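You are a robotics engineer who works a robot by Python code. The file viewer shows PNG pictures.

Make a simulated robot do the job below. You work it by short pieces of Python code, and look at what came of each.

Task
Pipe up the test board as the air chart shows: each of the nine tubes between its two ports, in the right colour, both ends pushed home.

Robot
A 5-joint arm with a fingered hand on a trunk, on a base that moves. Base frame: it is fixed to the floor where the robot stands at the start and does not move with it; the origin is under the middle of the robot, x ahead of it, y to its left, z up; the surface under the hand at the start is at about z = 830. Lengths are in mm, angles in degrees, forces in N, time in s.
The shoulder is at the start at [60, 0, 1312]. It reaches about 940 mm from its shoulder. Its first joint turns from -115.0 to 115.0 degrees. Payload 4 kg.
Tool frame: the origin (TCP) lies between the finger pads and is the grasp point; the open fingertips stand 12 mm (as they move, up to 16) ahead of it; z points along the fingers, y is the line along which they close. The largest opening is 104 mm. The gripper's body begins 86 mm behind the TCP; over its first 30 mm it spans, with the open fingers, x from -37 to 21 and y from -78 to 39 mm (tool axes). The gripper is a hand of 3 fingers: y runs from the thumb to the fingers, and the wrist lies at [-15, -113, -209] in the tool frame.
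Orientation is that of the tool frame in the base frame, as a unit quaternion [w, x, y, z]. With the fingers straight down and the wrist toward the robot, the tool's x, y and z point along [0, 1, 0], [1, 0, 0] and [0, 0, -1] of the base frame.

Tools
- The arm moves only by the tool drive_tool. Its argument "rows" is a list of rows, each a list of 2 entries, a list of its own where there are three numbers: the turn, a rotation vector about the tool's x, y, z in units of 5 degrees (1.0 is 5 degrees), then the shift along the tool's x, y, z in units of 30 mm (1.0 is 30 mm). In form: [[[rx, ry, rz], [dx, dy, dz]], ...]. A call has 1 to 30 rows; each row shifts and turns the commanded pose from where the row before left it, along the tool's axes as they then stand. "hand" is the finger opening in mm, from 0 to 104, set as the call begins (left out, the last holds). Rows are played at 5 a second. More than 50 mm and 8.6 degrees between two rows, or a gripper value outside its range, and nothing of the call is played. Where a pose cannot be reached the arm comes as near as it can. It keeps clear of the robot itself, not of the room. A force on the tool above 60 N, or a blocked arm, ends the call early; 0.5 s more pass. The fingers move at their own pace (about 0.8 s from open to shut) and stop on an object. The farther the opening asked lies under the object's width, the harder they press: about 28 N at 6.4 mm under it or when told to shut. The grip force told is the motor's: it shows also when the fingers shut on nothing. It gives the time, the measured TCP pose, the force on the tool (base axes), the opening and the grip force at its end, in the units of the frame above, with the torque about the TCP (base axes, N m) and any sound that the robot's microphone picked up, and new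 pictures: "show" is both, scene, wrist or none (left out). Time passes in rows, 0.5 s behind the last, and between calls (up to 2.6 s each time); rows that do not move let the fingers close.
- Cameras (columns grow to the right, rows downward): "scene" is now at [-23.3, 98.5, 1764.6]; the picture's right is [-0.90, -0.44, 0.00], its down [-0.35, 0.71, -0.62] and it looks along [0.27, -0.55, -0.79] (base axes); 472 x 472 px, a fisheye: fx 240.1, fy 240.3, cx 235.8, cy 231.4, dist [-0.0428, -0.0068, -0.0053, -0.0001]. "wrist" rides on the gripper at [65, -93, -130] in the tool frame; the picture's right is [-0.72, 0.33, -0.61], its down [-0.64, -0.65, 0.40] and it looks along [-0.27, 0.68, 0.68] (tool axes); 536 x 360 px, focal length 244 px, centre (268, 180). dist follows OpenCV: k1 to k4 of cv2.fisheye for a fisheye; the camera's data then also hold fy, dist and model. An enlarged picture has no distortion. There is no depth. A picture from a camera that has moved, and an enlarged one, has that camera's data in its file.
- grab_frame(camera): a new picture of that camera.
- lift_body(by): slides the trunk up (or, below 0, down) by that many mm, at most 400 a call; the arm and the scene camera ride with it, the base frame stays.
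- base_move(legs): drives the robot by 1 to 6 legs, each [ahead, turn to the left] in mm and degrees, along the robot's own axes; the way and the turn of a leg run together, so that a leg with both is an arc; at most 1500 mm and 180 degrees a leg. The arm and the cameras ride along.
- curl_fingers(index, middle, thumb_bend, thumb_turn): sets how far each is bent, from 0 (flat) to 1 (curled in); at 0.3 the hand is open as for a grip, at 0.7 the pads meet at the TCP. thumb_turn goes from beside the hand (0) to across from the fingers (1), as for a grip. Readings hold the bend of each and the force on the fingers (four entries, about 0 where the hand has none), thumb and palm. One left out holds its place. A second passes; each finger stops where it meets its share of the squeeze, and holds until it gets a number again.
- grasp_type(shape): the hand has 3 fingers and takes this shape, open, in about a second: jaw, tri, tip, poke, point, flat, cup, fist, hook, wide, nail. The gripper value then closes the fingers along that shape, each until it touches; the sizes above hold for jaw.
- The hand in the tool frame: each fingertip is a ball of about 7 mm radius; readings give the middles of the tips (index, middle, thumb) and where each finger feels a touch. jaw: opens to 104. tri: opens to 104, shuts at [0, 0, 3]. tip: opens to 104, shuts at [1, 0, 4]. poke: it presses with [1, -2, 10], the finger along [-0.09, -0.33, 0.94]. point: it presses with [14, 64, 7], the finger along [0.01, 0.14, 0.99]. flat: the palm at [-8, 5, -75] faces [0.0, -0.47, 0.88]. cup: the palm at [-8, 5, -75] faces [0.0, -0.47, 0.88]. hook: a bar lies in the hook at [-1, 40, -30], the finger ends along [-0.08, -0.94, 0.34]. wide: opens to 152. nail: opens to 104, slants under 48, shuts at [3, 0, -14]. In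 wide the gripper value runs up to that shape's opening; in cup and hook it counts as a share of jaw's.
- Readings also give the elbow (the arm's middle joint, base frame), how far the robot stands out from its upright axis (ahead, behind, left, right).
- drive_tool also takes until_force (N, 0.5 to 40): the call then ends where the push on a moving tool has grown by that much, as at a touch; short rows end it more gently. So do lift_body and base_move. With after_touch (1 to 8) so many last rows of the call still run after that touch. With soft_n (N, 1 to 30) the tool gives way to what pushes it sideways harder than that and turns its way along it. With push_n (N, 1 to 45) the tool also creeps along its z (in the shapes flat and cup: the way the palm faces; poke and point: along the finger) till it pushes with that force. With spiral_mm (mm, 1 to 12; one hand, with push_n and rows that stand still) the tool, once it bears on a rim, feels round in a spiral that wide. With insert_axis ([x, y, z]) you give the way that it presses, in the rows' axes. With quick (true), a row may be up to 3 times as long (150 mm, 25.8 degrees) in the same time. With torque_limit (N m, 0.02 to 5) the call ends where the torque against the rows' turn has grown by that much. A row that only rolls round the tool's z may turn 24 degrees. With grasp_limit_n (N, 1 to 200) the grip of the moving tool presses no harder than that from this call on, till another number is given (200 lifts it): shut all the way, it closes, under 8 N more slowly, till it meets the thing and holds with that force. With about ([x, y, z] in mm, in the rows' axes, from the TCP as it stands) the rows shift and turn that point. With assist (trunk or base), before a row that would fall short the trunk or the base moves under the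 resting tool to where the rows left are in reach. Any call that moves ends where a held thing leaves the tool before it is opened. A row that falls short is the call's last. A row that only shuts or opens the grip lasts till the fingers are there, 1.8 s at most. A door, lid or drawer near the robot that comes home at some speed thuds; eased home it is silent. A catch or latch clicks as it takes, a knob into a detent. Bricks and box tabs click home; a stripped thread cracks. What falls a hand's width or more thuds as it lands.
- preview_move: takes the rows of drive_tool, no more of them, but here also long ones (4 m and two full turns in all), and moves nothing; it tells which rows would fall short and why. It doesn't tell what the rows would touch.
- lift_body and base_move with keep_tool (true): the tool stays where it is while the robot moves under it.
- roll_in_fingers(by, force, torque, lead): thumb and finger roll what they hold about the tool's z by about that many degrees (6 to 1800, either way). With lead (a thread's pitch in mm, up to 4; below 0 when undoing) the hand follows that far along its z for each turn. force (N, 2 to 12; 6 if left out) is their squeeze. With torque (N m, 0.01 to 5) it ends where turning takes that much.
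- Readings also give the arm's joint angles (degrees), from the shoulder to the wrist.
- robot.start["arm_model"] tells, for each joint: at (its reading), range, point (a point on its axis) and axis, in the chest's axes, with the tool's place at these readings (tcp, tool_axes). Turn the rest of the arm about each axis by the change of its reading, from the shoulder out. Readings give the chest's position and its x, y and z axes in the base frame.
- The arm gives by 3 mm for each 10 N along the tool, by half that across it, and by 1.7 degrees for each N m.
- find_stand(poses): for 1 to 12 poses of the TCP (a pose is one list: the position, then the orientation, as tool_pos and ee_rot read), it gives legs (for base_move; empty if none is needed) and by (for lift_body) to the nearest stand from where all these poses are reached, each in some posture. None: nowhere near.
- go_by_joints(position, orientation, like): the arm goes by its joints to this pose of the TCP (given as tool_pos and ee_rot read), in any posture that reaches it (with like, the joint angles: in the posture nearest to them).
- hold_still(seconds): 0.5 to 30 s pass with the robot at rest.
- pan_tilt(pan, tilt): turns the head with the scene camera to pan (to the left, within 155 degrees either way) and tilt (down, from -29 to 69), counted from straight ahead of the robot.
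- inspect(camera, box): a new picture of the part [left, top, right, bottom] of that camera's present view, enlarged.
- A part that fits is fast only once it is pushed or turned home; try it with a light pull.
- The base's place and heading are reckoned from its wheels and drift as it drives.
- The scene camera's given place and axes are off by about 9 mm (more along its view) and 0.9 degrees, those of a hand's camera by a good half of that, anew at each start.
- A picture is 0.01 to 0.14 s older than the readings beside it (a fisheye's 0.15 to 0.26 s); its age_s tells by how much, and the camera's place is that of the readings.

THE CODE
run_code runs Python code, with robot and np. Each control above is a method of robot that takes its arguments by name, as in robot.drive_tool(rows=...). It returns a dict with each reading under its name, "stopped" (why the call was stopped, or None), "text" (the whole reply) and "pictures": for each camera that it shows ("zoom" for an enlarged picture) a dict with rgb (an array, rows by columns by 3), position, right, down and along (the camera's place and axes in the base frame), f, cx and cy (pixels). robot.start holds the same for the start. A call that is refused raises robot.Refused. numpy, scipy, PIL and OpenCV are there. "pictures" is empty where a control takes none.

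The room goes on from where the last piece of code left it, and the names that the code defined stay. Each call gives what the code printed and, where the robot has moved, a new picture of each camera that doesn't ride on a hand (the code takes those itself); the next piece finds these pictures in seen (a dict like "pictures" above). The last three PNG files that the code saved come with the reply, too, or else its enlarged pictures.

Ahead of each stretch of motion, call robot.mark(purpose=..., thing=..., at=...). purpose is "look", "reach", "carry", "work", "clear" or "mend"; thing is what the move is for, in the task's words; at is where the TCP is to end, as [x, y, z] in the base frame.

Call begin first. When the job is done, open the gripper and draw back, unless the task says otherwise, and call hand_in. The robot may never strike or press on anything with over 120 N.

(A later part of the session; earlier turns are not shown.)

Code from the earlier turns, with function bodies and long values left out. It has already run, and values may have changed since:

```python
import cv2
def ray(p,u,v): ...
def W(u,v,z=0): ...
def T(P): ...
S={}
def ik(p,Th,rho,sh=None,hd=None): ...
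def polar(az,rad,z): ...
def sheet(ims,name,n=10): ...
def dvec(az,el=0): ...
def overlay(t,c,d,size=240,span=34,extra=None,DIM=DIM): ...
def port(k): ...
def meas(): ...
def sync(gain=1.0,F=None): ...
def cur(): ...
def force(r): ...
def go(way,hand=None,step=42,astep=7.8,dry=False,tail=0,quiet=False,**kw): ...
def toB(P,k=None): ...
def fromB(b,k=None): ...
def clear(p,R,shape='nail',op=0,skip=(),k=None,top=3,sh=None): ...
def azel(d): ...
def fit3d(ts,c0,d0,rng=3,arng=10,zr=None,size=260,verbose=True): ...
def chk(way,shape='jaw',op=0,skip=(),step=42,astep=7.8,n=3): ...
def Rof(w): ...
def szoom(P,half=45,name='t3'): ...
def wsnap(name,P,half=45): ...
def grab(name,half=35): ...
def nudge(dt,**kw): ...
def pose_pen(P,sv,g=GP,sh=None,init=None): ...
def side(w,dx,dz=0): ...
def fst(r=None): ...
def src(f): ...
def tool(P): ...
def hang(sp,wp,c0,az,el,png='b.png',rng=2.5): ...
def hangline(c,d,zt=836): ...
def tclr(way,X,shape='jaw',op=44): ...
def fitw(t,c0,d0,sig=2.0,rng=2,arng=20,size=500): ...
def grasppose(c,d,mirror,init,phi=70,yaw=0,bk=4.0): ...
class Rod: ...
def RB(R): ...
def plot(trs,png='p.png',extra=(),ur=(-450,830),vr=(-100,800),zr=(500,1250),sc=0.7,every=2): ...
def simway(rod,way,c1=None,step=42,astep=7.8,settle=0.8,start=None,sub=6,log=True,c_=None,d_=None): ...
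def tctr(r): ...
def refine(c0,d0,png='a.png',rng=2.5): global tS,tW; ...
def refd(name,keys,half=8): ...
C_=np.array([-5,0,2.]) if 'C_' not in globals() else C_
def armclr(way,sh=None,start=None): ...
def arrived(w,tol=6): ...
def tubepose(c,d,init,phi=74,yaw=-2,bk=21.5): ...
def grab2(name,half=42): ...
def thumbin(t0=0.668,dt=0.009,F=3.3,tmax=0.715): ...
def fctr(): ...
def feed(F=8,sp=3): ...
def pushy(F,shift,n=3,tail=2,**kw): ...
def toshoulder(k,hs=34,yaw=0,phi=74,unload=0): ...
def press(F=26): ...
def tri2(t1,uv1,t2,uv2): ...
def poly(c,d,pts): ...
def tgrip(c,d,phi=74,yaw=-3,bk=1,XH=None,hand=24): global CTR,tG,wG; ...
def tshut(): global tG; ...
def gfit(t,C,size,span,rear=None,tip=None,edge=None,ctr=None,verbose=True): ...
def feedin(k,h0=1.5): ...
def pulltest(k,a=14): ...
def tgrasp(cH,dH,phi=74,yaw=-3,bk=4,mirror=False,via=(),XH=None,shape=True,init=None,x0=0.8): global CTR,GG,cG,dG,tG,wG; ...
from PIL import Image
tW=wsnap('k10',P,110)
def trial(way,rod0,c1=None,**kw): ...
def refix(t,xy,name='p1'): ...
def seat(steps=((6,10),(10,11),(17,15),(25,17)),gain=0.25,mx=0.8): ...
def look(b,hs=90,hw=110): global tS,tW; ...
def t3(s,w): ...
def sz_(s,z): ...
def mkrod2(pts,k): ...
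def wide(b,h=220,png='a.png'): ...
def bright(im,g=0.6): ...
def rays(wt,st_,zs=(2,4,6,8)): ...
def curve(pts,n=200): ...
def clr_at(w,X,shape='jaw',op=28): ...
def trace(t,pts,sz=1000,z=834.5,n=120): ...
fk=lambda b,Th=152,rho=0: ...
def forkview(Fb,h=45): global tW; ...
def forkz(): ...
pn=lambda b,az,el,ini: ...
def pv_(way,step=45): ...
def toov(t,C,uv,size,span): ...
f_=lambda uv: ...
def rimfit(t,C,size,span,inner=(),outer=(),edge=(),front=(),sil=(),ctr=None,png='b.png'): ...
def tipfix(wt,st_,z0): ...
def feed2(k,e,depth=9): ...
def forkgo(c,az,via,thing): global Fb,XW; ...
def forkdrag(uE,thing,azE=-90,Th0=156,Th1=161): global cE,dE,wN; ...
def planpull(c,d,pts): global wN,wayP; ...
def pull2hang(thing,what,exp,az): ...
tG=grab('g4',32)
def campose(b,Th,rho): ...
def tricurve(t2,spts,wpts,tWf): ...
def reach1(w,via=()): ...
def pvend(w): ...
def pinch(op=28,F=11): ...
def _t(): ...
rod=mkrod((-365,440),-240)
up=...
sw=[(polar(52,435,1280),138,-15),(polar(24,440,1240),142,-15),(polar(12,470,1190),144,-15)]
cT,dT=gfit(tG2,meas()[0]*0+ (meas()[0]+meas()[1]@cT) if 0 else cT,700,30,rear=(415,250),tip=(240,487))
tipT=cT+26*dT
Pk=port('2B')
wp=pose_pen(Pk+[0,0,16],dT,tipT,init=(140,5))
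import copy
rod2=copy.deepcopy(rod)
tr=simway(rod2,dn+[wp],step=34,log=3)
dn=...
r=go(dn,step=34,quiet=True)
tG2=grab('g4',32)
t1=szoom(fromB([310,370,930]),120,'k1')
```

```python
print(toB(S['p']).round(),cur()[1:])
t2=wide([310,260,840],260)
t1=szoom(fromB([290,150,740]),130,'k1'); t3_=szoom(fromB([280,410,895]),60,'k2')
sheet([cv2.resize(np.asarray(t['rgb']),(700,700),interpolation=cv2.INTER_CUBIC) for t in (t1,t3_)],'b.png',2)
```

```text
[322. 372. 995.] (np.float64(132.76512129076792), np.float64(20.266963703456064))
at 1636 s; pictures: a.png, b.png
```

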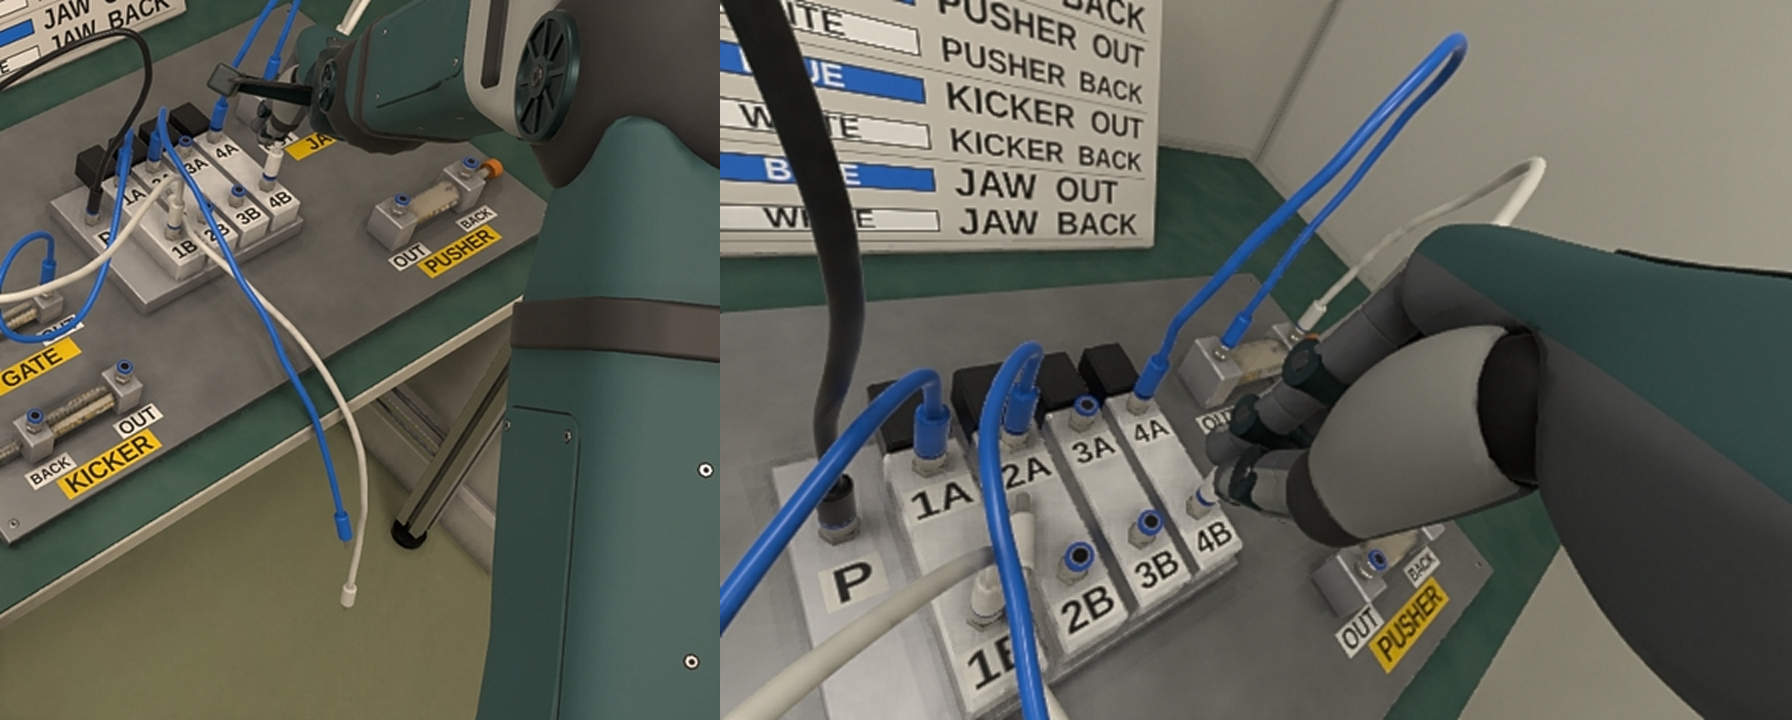

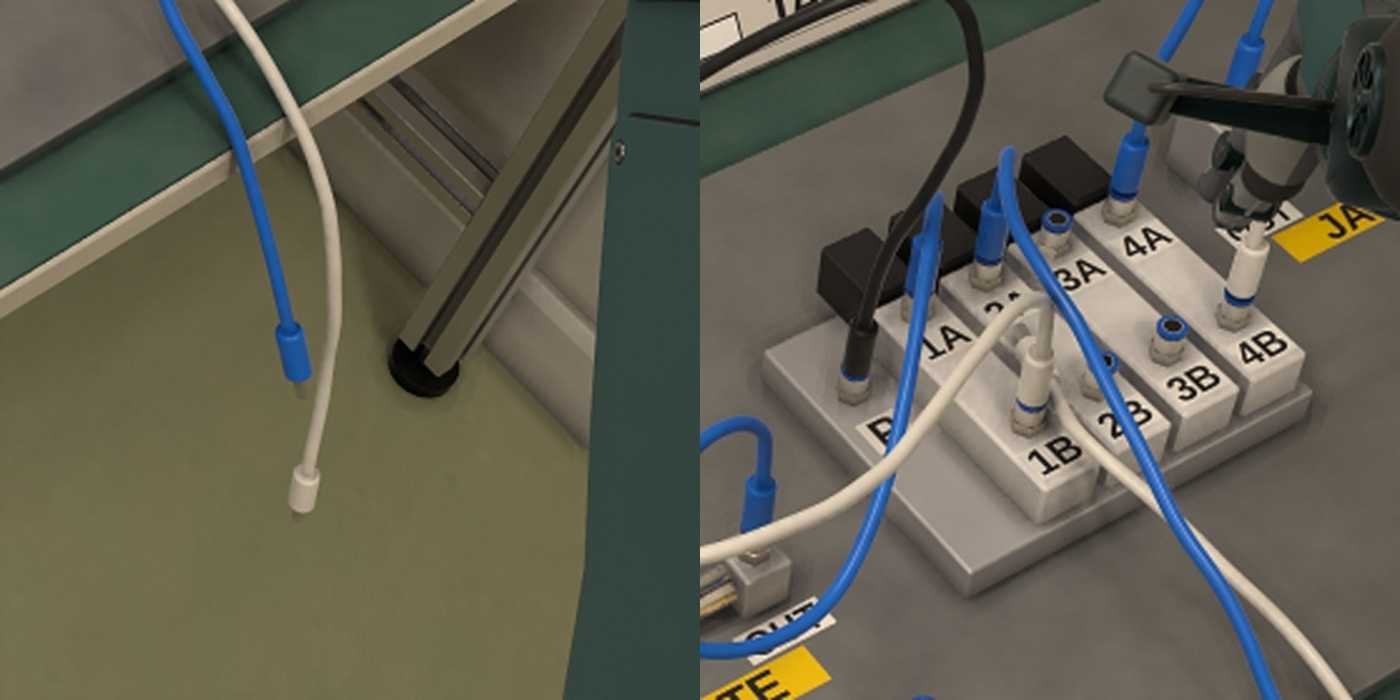

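```python
def rayz(t,xy,z,size=700):
    s=np.asarray(t['rgb']).shape[0]/size; d=ray(t,xy[0]*s,xy[1]*s); o=t['position']; return toB(o+d*(z-o[2])/d[2])
print('edge w',rayz(t1,(292,110),835).round(),'edge b',rayz(t1,(238,140),835).round())
for z in (560,580,600,620,640,660): print(z,rayz(t1,(305,490),z).round())
for z in (700,720,740,760): print('blue',z,rayz(t1,(293,352),z).round())
print(toB(t1['position']).round())
print(rod.x.shape, np.linalg.norm(np.diff(rod.x,axis=0),axis=1).sum())
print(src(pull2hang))
```

```text
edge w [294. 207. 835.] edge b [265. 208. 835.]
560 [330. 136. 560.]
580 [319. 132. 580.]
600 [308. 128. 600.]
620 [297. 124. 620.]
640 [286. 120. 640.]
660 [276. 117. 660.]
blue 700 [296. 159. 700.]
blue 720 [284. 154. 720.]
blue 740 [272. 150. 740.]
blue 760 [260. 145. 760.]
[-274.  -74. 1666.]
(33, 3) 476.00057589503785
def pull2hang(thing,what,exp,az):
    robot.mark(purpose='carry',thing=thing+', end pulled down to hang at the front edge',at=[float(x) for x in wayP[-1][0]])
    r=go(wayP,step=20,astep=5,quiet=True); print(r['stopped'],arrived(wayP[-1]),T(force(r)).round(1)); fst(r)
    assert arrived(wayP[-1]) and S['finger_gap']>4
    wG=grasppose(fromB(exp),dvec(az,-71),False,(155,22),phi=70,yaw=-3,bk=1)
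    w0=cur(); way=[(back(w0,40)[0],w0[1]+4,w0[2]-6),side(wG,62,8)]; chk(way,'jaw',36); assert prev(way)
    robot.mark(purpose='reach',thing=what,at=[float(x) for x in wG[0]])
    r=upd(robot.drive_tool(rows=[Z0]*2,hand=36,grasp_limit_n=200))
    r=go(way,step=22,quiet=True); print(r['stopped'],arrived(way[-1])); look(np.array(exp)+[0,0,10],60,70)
at 1636 s; pictures: none, as the robot has not moved
```

```python
exp=np.array([308,128,600.]); dE=dvec(-80,-84)
wG=grasppose(fromB(exp),dE,False,(150,20),phi=70,yaw=-3,bk=2); print(toB(wG[0]).round(),np.round(wG[1:]),ik(*wG).round(),clear(wG[0],Rof(wG),'jaw',30,top=3))
print('cam',toB(wG[0]+Rof(wG)@np.array([65,-93,-130.])).round())
XH=hangline(fromB(exp),dE); XBl=hangline(fromB([272,150,740]),dvec(-85,-62))
tclr([side(wG,62,8),wG],XH,op=28); tclr([side(wG,62,8),wG],XBl,op=28)
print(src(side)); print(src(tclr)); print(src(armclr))
w0=cur()
way=[(fromB([385,270,1000]),138,14),(fromB([400,130,930]),146,12),(fromB([395,95,780]),152,14),side(wG,62,8)]
print([toB(w[0]).round() for w in way]); chk(way,'jaw',36); print(pv_(way+[wG]))
```

```text
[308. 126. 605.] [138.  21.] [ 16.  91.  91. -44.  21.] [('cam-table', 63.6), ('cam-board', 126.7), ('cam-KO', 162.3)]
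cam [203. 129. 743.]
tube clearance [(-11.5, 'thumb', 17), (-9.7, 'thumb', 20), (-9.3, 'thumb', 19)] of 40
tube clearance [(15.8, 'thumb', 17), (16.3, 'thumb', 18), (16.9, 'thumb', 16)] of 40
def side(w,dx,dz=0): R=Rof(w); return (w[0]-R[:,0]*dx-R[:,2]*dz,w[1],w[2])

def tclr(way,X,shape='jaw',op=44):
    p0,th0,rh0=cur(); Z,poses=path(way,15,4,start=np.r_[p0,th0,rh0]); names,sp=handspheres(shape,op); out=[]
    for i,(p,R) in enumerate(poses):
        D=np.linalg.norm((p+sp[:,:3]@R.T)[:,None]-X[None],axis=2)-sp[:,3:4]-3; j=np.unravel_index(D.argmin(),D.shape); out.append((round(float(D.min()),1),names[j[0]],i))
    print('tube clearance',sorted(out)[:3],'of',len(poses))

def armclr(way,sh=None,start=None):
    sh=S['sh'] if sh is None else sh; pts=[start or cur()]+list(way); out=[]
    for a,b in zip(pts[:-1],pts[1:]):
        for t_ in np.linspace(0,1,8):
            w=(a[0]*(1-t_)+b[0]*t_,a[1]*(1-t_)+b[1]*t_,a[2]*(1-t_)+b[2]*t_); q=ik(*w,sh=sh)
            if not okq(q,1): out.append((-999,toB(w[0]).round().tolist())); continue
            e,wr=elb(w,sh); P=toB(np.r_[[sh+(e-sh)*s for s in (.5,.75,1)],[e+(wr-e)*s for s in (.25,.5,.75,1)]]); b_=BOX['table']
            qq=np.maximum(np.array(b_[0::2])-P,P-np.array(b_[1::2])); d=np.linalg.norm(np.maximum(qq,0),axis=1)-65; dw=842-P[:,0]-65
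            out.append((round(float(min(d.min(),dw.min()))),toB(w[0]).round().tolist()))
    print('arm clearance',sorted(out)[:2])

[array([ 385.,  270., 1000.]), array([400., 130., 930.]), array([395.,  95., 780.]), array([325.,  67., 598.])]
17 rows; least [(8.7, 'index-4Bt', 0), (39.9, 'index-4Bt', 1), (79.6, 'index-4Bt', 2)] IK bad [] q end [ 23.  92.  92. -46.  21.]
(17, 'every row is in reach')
at 1638 s; pictures: scene
```

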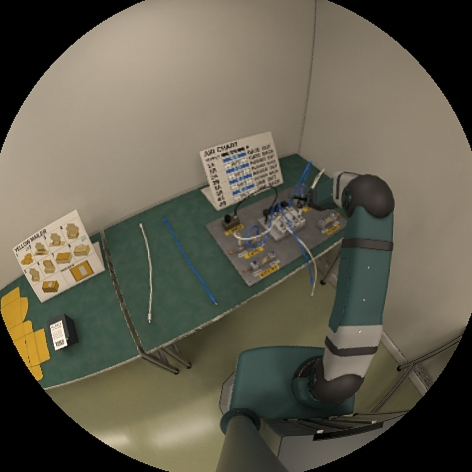

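```python
way=[(fromB([372,285,1005]),137,16),(fromB([405,130,940]),142,14),(fromB([385,70,790]),142,18),side(wG,62,8)]
chk(way,'jaw',36); tclr(way+[wG],XH,op=28); tclr(way+[wG],XBl,op=28); armclr(way+[wG]); print(pv_(way+[wG]))
robot.mark(purpose='mend',thing='white tube for 2B - PUSHER BACK: take its hanging end after the slip',at=[float(x) for x in wG[0].round()])
r=go(way,step=38,hand=30,quiet=True,grasp_limit_n=200); print(r['stopped'],arrived(way[-1]))
look(exp+[0,0,10],60,70)
```

```text
17 rows; least [(10.5, 'index-4Bt', 0), (41.7, 'index-4Bt', 1), (81.8, 'index-4Bt', 2)] IK bad [] q end [ 23.  92.  92. -46.  21.]
tube clearance [(9.6, 'palm', 48), (15.8, 'palm', 47), (21.2, 'index', 46)] of 49
tube clearance [(26.2, 'thumb', 48), (32.9, 'thumb', 47), (46.1, 'thumb', 46)] of 49
arm clearance [(113, [308.0, 126.0, 605.0]), (120, [310.0, 118.0, 604.0])]
(17, 'every row is in reach')
None True
at 1642 s; pictures: scene, a.png
```

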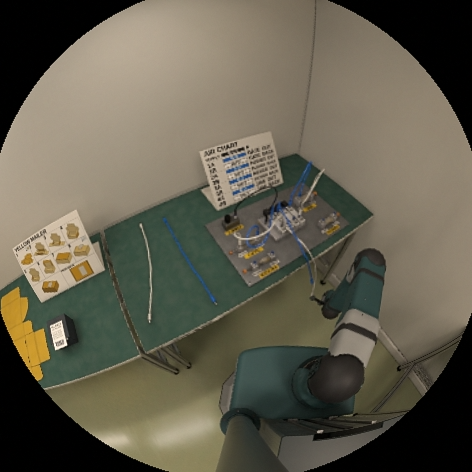

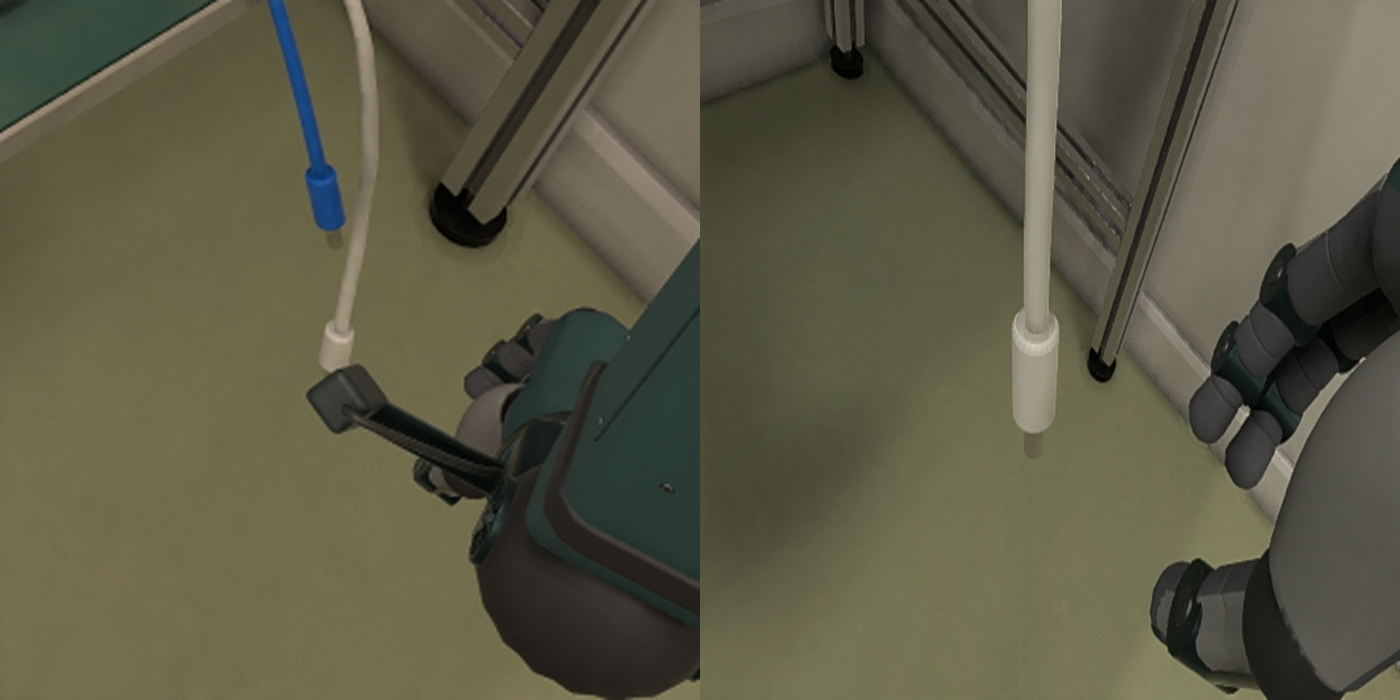

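```python
cH,dH=hang([None,(334,358),(341,331)],[(1033,455),(1034,420),(1036,326)],exp,-80,-84,rng=4)
XH=hangline(cH,dH)
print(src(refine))
```

```text
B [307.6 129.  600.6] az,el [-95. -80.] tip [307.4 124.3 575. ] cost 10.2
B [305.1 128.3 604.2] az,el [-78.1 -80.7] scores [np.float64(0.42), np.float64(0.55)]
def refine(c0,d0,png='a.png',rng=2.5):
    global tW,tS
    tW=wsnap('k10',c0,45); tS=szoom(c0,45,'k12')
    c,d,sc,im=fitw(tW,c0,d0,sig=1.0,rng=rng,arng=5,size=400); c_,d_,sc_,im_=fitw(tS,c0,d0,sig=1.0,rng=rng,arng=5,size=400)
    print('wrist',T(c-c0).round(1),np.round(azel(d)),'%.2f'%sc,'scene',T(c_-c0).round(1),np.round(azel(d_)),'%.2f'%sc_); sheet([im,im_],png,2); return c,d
at 1642 s; pictures: b.png
```

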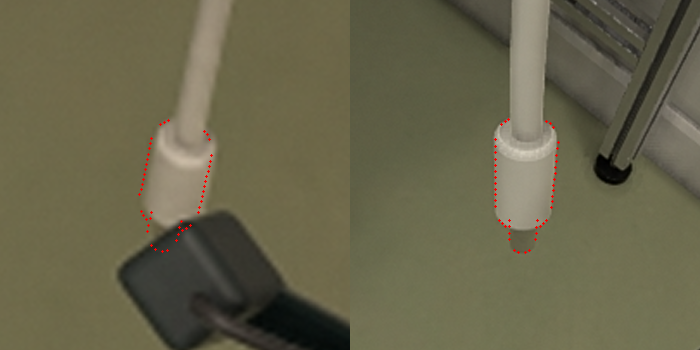

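```python
tW62=tW; GG=np.array([0.8,0.8,3.8])
cH=(cH+fromB([307.6,129,600.6]))/2
wG=grasppose(cH,dH,False,cur()[1:],phi=70,yaw=-3,bk=1); print(np.round(wG[1:]))
r=go([side(wG,24)],hand=30,step=20,quiet=True,grasp_limit_n=7); sync()
tW24=wsnap('k13',cH,45)
c,d,ims=fit3d([tW62,tW24],cH,dH,rng=4,arng=6,size=400); sheet(ims,'b.png',2); print(T(c-cH).round(1))
```

```text
[140.  17.]
B [303.1 127.2 607.2] az,el [-70.  -80.3] scores [np.float64(0.53), np.float64(0.32)]
[-3.3 -1.3  4.8]
at 1642 s; pictures: scene, b.png
```

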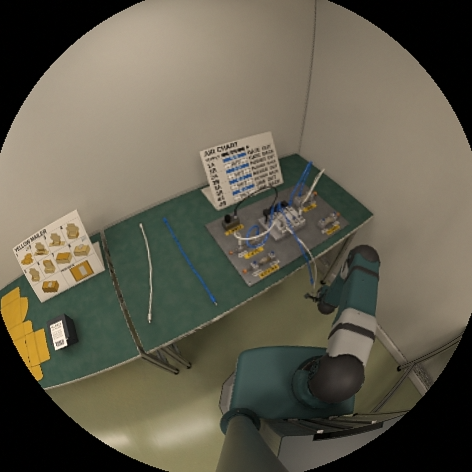

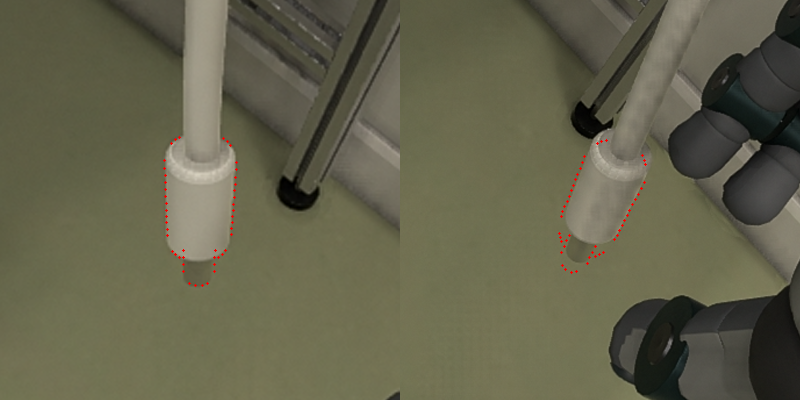

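```python
tW24=wsnap('k13',cH,45); tS=szoom(cH,45,'k12')
c1,d1,sc,im1=fitw(tW24,c,d,sig=1.0,rng=4,arng=6,size=400); print(toB(c1).round(1),np.round(azel(d1)),sc)
c2,d2,ims=fit3d([tW62,tW24],c1,d1,rng=4,arng=6,size=400); sheet(ims+[im1],'b.png',3); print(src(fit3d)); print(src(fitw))
```

```text
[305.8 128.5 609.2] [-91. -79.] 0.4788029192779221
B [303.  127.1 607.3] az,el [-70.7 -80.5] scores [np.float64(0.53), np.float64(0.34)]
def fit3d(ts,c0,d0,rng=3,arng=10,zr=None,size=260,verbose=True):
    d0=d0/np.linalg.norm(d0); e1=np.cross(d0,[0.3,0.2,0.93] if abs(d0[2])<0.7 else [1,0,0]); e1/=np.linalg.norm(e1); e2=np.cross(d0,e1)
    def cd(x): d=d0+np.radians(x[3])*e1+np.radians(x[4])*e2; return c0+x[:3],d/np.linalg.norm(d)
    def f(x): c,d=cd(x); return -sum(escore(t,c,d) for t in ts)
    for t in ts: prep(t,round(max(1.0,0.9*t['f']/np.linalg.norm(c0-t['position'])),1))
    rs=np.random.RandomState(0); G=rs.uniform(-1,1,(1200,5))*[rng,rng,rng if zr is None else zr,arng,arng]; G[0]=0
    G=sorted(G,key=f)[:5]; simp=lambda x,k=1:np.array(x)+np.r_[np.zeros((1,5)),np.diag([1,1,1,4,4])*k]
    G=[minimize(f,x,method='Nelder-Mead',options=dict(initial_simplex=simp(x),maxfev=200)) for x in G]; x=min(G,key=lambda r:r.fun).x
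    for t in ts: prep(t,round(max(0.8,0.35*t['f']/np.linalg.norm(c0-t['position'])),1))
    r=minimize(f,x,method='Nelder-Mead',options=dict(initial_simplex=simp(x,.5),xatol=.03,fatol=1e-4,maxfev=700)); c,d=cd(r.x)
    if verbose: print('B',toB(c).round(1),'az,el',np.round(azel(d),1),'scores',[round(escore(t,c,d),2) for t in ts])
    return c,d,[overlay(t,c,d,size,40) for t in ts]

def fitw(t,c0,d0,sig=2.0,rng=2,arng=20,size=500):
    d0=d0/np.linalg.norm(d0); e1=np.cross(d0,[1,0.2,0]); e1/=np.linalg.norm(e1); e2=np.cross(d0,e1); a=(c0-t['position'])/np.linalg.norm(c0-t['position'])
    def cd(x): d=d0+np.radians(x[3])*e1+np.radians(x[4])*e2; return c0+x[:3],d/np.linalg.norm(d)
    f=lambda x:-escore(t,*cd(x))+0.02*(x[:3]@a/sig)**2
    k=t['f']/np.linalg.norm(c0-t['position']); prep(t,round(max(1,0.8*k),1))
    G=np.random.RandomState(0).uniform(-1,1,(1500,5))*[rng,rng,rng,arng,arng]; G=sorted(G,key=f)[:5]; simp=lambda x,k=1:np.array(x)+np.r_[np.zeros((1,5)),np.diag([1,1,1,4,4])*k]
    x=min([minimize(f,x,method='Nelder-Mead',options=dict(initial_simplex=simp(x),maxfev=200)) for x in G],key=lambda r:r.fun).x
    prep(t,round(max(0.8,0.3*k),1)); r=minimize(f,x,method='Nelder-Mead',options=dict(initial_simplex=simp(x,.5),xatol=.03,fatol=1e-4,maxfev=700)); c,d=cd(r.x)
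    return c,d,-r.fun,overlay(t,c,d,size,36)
at 1642 s; pictures: b.png
```

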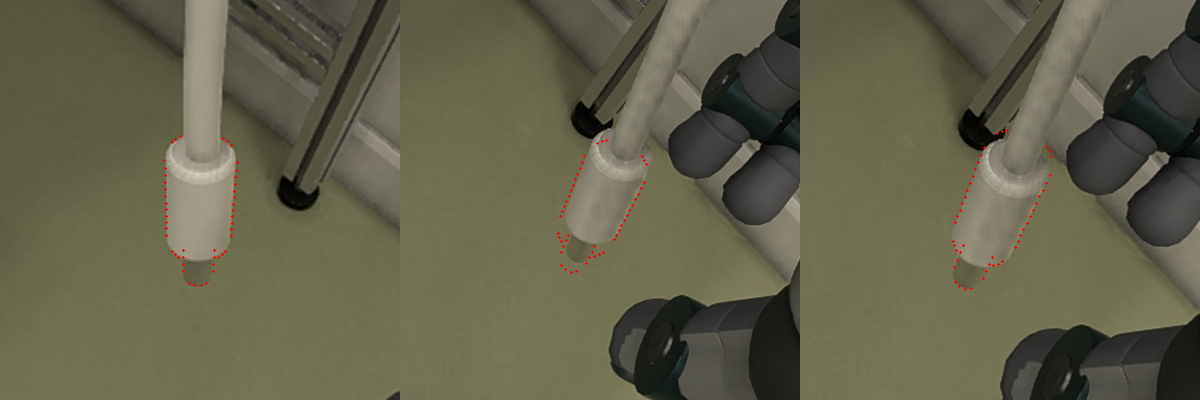

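```python
cG=c1+0.8*(c1-tW24['position'])/np.linalg.norm(c1-tW24['position']); dG=(d1+dH)/np.linalg.norm(d1+dH)
wG=grasppose(cG,dG,False,cur()[1:],phi=70,yaw=-3,bk=-1); print(np.round(wG[1:]))
r=go([wG],step=13,hand=24,quiet=True); e=tool(cG+dG)-GG; print('err',e.round(1))
if abs(e[0])>1.0: r=nudge([e[0],0,0],quiet=True,tail=1)
a=grab('g2',36); ct,dt=tool(cG),meas()[1].T@dG; print(ct.round(1),dt.round(2))
sheet([overlay(a,ct,dt,600,30)],'a.png',1)
```

```text
[141.  16.]
err [-0.5  0.6 -0.8]
[0.6 1.4 2.1] [-0.34 -0.05  0.94]
at 1643 s; pictures: scene, a.png
```

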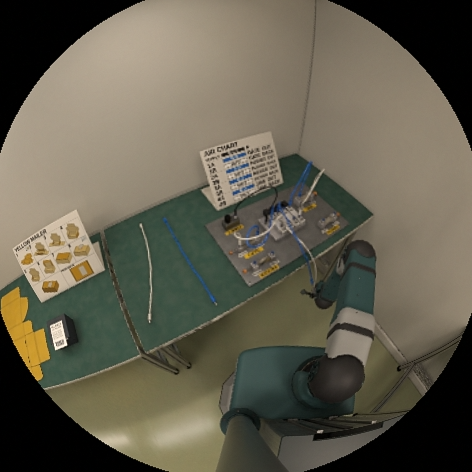

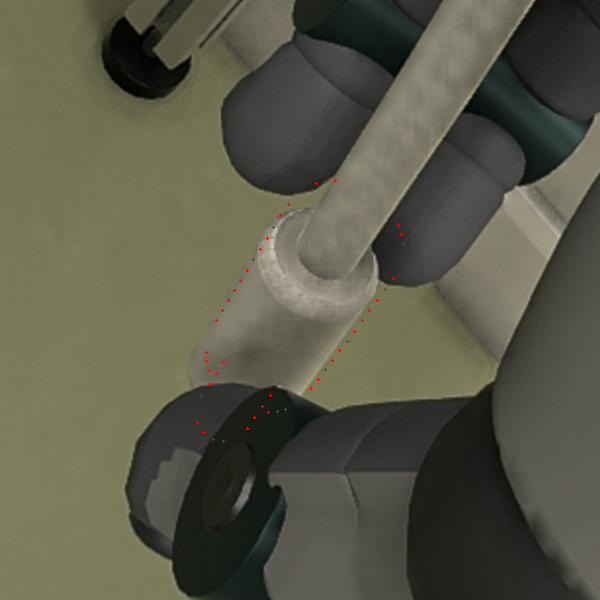

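```python
r=nudge(list(3*dt),quiet=True,tail=1)
r=tshut(); sheet([overlay(tG,C_,None,600,30)],'a.png',1)
```

```text
t 1645.7 bend [0.68, 0.68, 0.68, 1.0] tips [[7.7, 10.0, 3.9], [-7.7, 9.1, 3.6], [1.2, -9.7, 3.0]] ff [1.9, 4.5, 5.3, 0.1] gap 4.9 grip 5.6 ([[4.2, 5.4, 2.4], [-5.3, 4.8, 5.6], [-0.4, -4.6, 2.2]], None)
   axis pts [[0.9, 1.1, 1.0], [-2.8, 0.3, 7.7], [-2.1, 0.7, 1.4]]
t 1646.4 bend [0.69, 0.68, 0.68, 1.0] tips [[9.1, 9.1, 2.7], [-9.3, 8.7, 3.8], [1.2, -9.7, 3.0]] ff [1.6, 4.6, 6.1, 0.0] gap 4.9 grip 7.0 ([[4.6, 4.4, 2.1], [-6.5, 4.7, 5.7], [0.8, -4.2, 3.0]], None)
   axis pts [[0.7, 0.4, 1.6], [-3.5, 0.4, 7.7], [0.4, 1.4, 3.0]]
at 1647 s; pictures: scene, a.png
```

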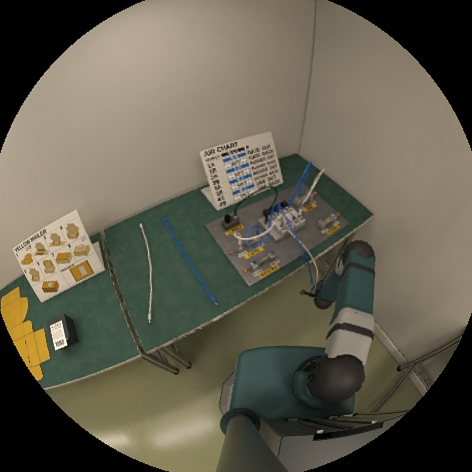

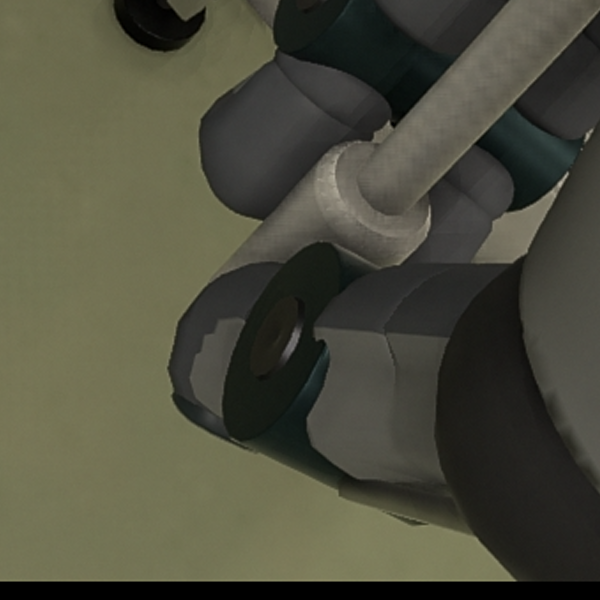

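```python
CTR=(fctr()+tctr(r))/2; dT=meas()[1].T@dG; print(CTR.round(1),dT.round(2))
cT,dT=gfit(tG,C_,600,30,rear=(378,190),edge=[(312,186),(217,272)]); tipT=cT+26*dT
sheet([overlay(tG,cT,dT,600,30)],'a.png',1)
import inspect
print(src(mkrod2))
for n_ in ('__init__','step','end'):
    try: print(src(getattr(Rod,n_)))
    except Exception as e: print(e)
```

```text
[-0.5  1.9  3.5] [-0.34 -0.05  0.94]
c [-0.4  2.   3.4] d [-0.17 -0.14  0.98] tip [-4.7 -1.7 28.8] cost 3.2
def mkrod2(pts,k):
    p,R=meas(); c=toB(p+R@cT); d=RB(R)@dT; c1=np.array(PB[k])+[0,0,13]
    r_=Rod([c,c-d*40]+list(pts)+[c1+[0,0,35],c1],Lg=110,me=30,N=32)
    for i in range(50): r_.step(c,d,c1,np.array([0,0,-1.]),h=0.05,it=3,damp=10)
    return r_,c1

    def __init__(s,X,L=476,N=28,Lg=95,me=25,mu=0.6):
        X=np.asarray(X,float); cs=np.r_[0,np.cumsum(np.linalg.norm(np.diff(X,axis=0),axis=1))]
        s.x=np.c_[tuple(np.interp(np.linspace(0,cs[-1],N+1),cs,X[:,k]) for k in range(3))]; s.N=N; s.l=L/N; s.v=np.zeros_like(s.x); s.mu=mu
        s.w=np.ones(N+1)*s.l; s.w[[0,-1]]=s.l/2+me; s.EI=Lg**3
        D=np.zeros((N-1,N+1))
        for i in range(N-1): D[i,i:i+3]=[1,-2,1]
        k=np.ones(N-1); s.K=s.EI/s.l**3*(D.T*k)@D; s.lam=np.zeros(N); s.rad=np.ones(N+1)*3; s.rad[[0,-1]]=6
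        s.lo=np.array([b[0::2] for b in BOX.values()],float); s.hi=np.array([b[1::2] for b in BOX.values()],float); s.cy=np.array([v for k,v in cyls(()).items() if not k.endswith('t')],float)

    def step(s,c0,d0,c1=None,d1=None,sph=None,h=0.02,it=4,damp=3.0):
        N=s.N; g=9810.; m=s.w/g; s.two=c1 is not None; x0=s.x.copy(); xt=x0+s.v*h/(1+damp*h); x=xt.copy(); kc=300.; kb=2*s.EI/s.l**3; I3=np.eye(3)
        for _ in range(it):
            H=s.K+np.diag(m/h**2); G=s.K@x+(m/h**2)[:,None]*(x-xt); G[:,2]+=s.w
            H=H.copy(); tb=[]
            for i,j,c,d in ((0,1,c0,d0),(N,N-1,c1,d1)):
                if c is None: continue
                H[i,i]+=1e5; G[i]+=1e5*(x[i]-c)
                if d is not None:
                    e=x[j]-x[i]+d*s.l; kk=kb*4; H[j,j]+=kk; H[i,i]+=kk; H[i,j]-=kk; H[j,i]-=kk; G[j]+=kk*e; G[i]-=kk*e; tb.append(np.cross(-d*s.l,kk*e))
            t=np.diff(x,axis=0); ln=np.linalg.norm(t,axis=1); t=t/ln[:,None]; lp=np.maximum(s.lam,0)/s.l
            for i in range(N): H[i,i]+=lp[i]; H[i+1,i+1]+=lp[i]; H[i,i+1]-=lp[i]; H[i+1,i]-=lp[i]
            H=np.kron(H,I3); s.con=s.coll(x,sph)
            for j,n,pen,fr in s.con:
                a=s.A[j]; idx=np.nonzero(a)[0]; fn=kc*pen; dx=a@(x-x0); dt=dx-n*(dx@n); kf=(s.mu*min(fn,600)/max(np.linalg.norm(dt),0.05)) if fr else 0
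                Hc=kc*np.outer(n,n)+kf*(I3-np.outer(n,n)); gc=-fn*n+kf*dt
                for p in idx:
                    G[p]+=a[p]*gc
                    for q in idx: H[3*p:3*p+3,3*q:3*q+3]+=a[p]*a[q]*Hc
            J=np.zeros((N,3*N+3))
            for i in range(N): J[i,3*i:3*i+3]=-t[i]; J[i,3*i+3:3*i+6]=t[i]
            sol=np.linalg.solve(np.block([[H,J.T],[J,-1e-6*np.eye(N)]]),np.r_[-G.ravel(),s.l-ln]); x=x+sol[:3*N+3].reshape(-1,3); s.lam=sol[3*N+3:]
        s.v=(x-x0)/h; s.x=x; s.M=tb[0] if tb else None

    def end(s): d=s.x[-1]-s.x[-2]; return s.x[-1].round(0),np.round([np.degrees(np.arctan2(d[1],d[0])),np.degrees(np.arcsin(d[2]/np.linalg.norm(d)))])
at 1647 s; pictures: a.png
```

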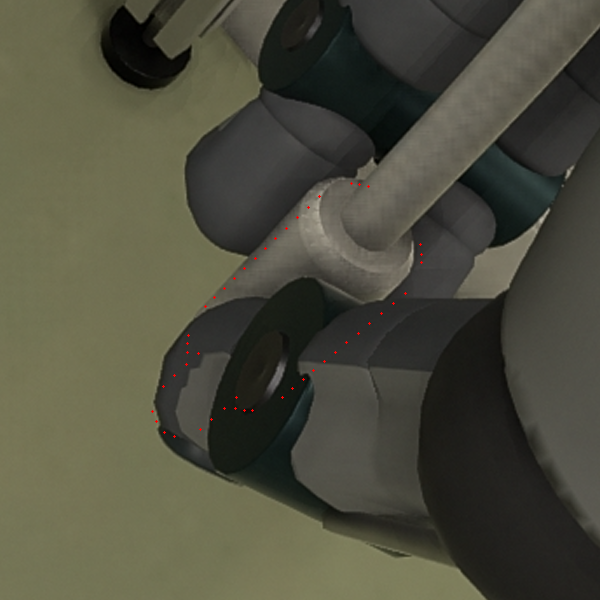

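```python
def mkrod3(pts):
    p,R=meas(); c=toB(p+R@cT); d=RB(R)@dT
    r_=Rod([c,c-d*60]+list(pts),Lg=110,me=30,N=32)
    for i in range(40): r_.step(c,d,h=0.05,it=3,damp=10)
    return r_
rod=mkrod3([(298,160,790),(294,207,836),(290,247,846),(281,360,886),(278,410,888)]); print(rod.end())
print(toB(cur()[0]).round(),cur()[1:])
up=[(fromB([335,40,700]),146,14),(fromB([350,-10,860]),148,8),(fromB([358,-50,1030]),147,-4),(polar(10,480,1180),144,-13)]
chk(up,'jaw',4,step=34); print(pv_(up))
rod1=copy.deepcopy(rod); tr=simway(rod1,up,step=34,log=2); plot(tr,ur=(-100,830),vr=(-150,600),sc=0.8)
```

```text
(array([277., 412., 891.]), array([94.,  8.]))
[305. 127. 607.] (np.float64(140.93612047214208), np.float64(16.417736448206075))
20 rows; least [(66.7, 'cam-table', 0), (83.4, 'cam-table', 1), (99.4, 'cam-table', 2)] IK bad [] q end [ 37.   2. 118.  24. -13.]
(15, 'every row is in reach')
2 [318.  90. 638.] [143.  16.] end [289. 412. 894.] [81. 11.] pull(x,y) [-3. -3.] []
4 [332.  48. 686.] [146.  14.] end [289. 412. 897.] [80. 14.] pull(x,y) [ 2. -4.] []
6 [341.  21. 746.] [147.  13.] end [289. 411. 900.] [80. 18.] pull(x,y) [ 7. -5.] []
8 [346.   3. 809.] [148.  10.] end [290. 410. 903.] [78. 20.] pull(x,y) [17. -5.] []
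10 [351. -13. 872.] [148.   7.] end [267. 408. 898.] [109.  16.] pull(x,y) [31.  9.] []
12 [354. -31. 936.] [148.   3.] end [274. 391. 887.] [106.   7.] pull(x,y) [36.  7.] []
14 [ 356.  -46. 1000.] [147.  -2.] end [284. 345. 855.] [109.  -7.] pull(x,y) [36. 12.] []
16 [ 360.  -53. 1065.] [147.  -6.] end [291. 315. 846.] [102. -27.] pull(x,y) [91. 20.] []
18 [ 366.  -58. 1131.] [145. -10.] end [306. 235. 839.] [107. -48.] pull(x,y) [60. 16.] []
20 [ 370.  -58. 1180.] [144. -13.] end [390.  41. 800.] [-49. -85.] pull(x,y) [44. 21.] []
22 [ 370.  -58. 1180.] [144. -13.] end [424.  24. 800.] [-60. -85.] pull(x,y) [37. 33.] []
24 [ 370.  -58. 1180.] [144. -13.] end [389.  89. 808.] [ 87. -84.] pull(x,y) [41. 25.] []
at 1647 s; pictures: scene, p.png
```

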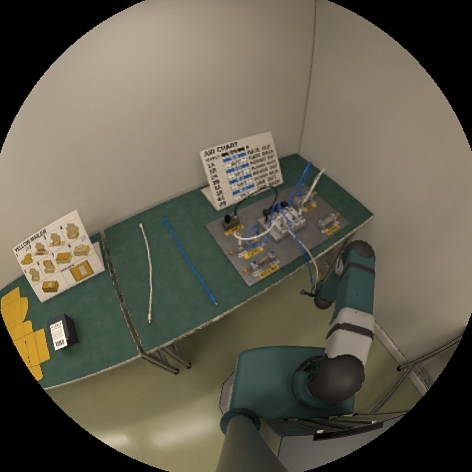

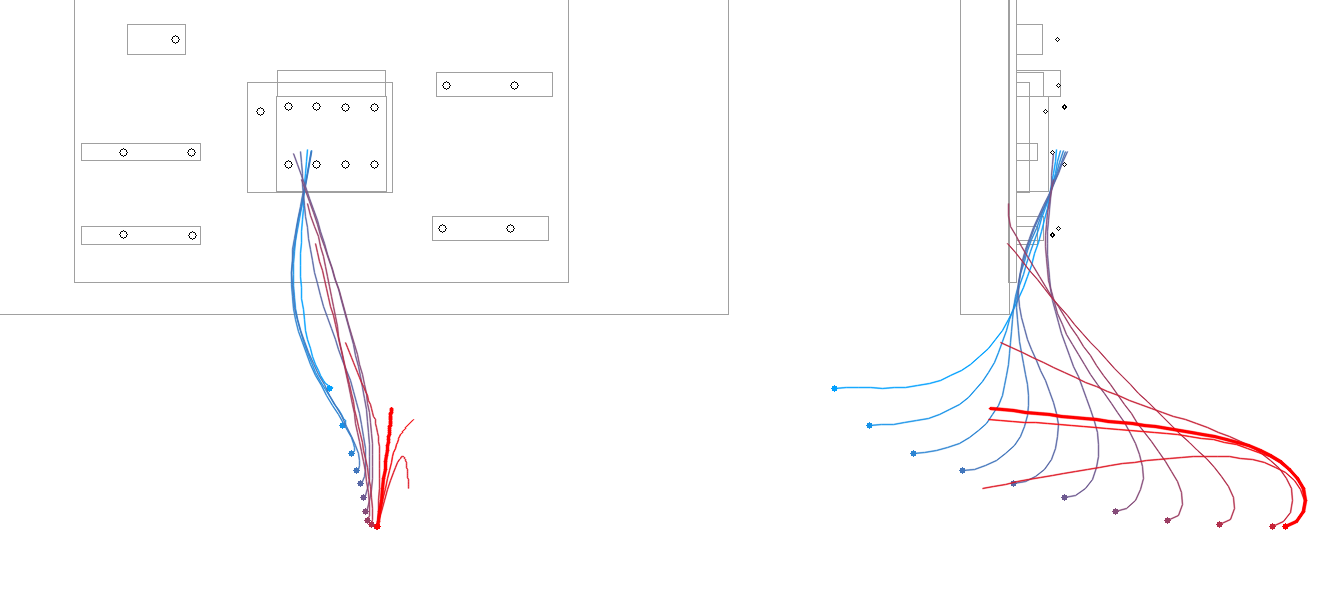

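```python
robot.mark(purpose='mend',thing='white tube for 2B - PUSHER BACK: draw it off the board and carry it to 2B again',at=[float(x) for x in (port('2B')+[0,0,45]).round()])
up=[(fromB([340,30,700]),146,14),(fromB([362,-30,860]),148,8),(fromB([372,-65,1030]),147,-4),(polar(10,485,1175),144,-13)]
print(pv_(up))
r=go(up,step=28,quiet=True); print(r['stopped'],arrived(up[-1])); fst(r)
tG2=grab('g4',32); t1=szoom(fromB([330,120,950]),330,'k1')
sheet([overlay(tG2,cT,dT,700,30),cv2.resize(np.asarray(t1['rgb']),(700,700),interpolation=cv2.INTER_CUBIC)],'a.png',2)
```

```text
(16, 'every row is in reach')
None True
t 1652.5 bend [0.68, 0.69, 0.68, 1.0] tips [[8.7, 9.7, 3.9], [-7.8, 8.8, 3.8], [1.2, -9.7, 3.0]] ff [4.3, 6.8, 7.4, 0.0] gap 5.3 grip 7.3 ([[4.5, 6.9, -0.1], [-5.1, 5.1, 4.8], [-0.5, -4.3, 3.1]], None)
at 1654 s; pictures: scene, a.png
```

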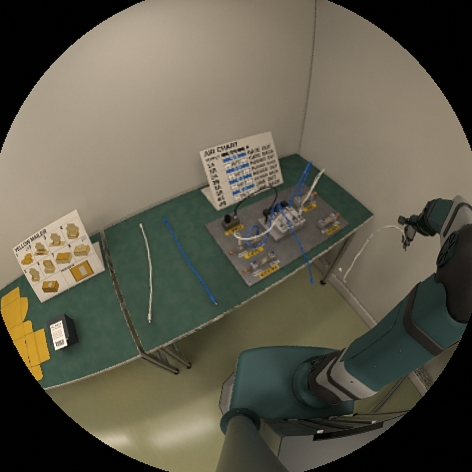

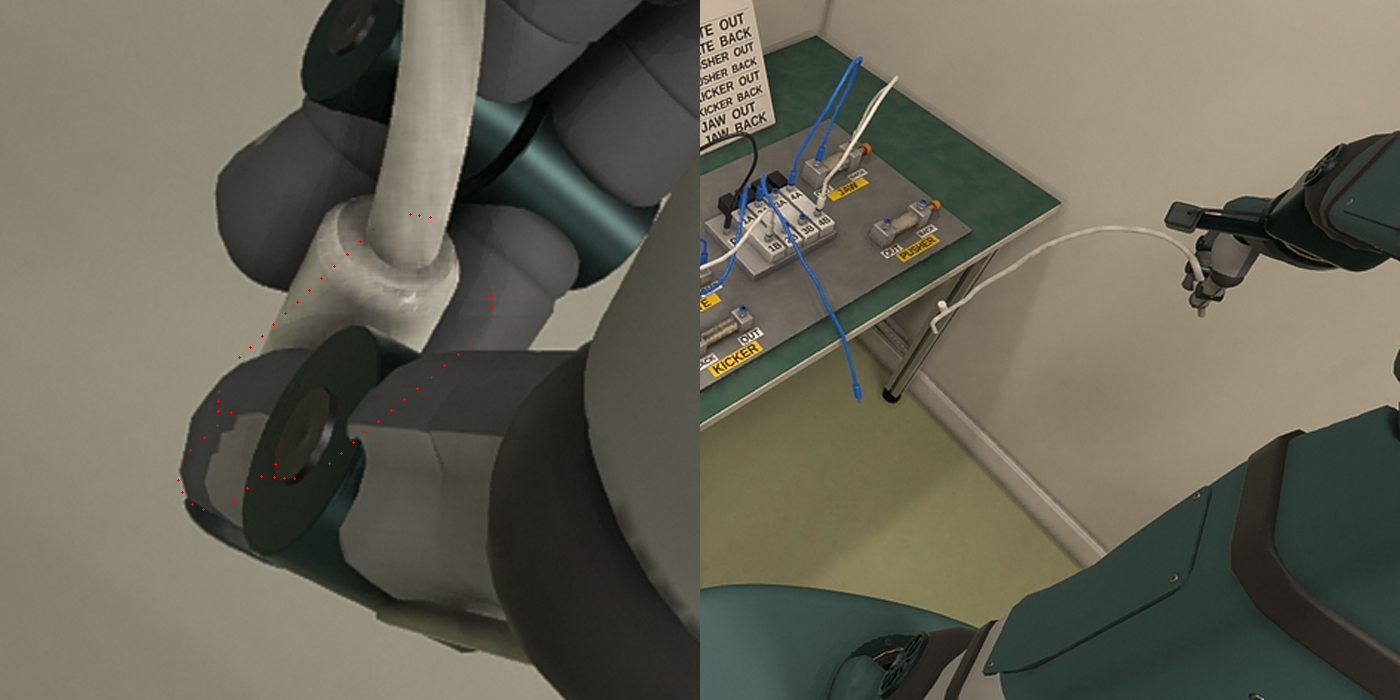

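```python
t1=szoom(fromB([370,100,830]),110,'k1'); tw=robot.grab_frame(camera='wrist')['pictures']['wrist']; t2=szoom(fromB([370,100,830]),110,'k2')
sheet([cv2.resize(np.asarray(t['rgb']),(700,700),interpolation=cv2.INTER_CUBIC) for t in (t1,t2)],'a.png',2)
Image.fromarray(np.asarray(tw['rgb'])).resize((1072,720)).save('b.png')
```

```text
at 1658 s; pictures: a.png, b.png
```

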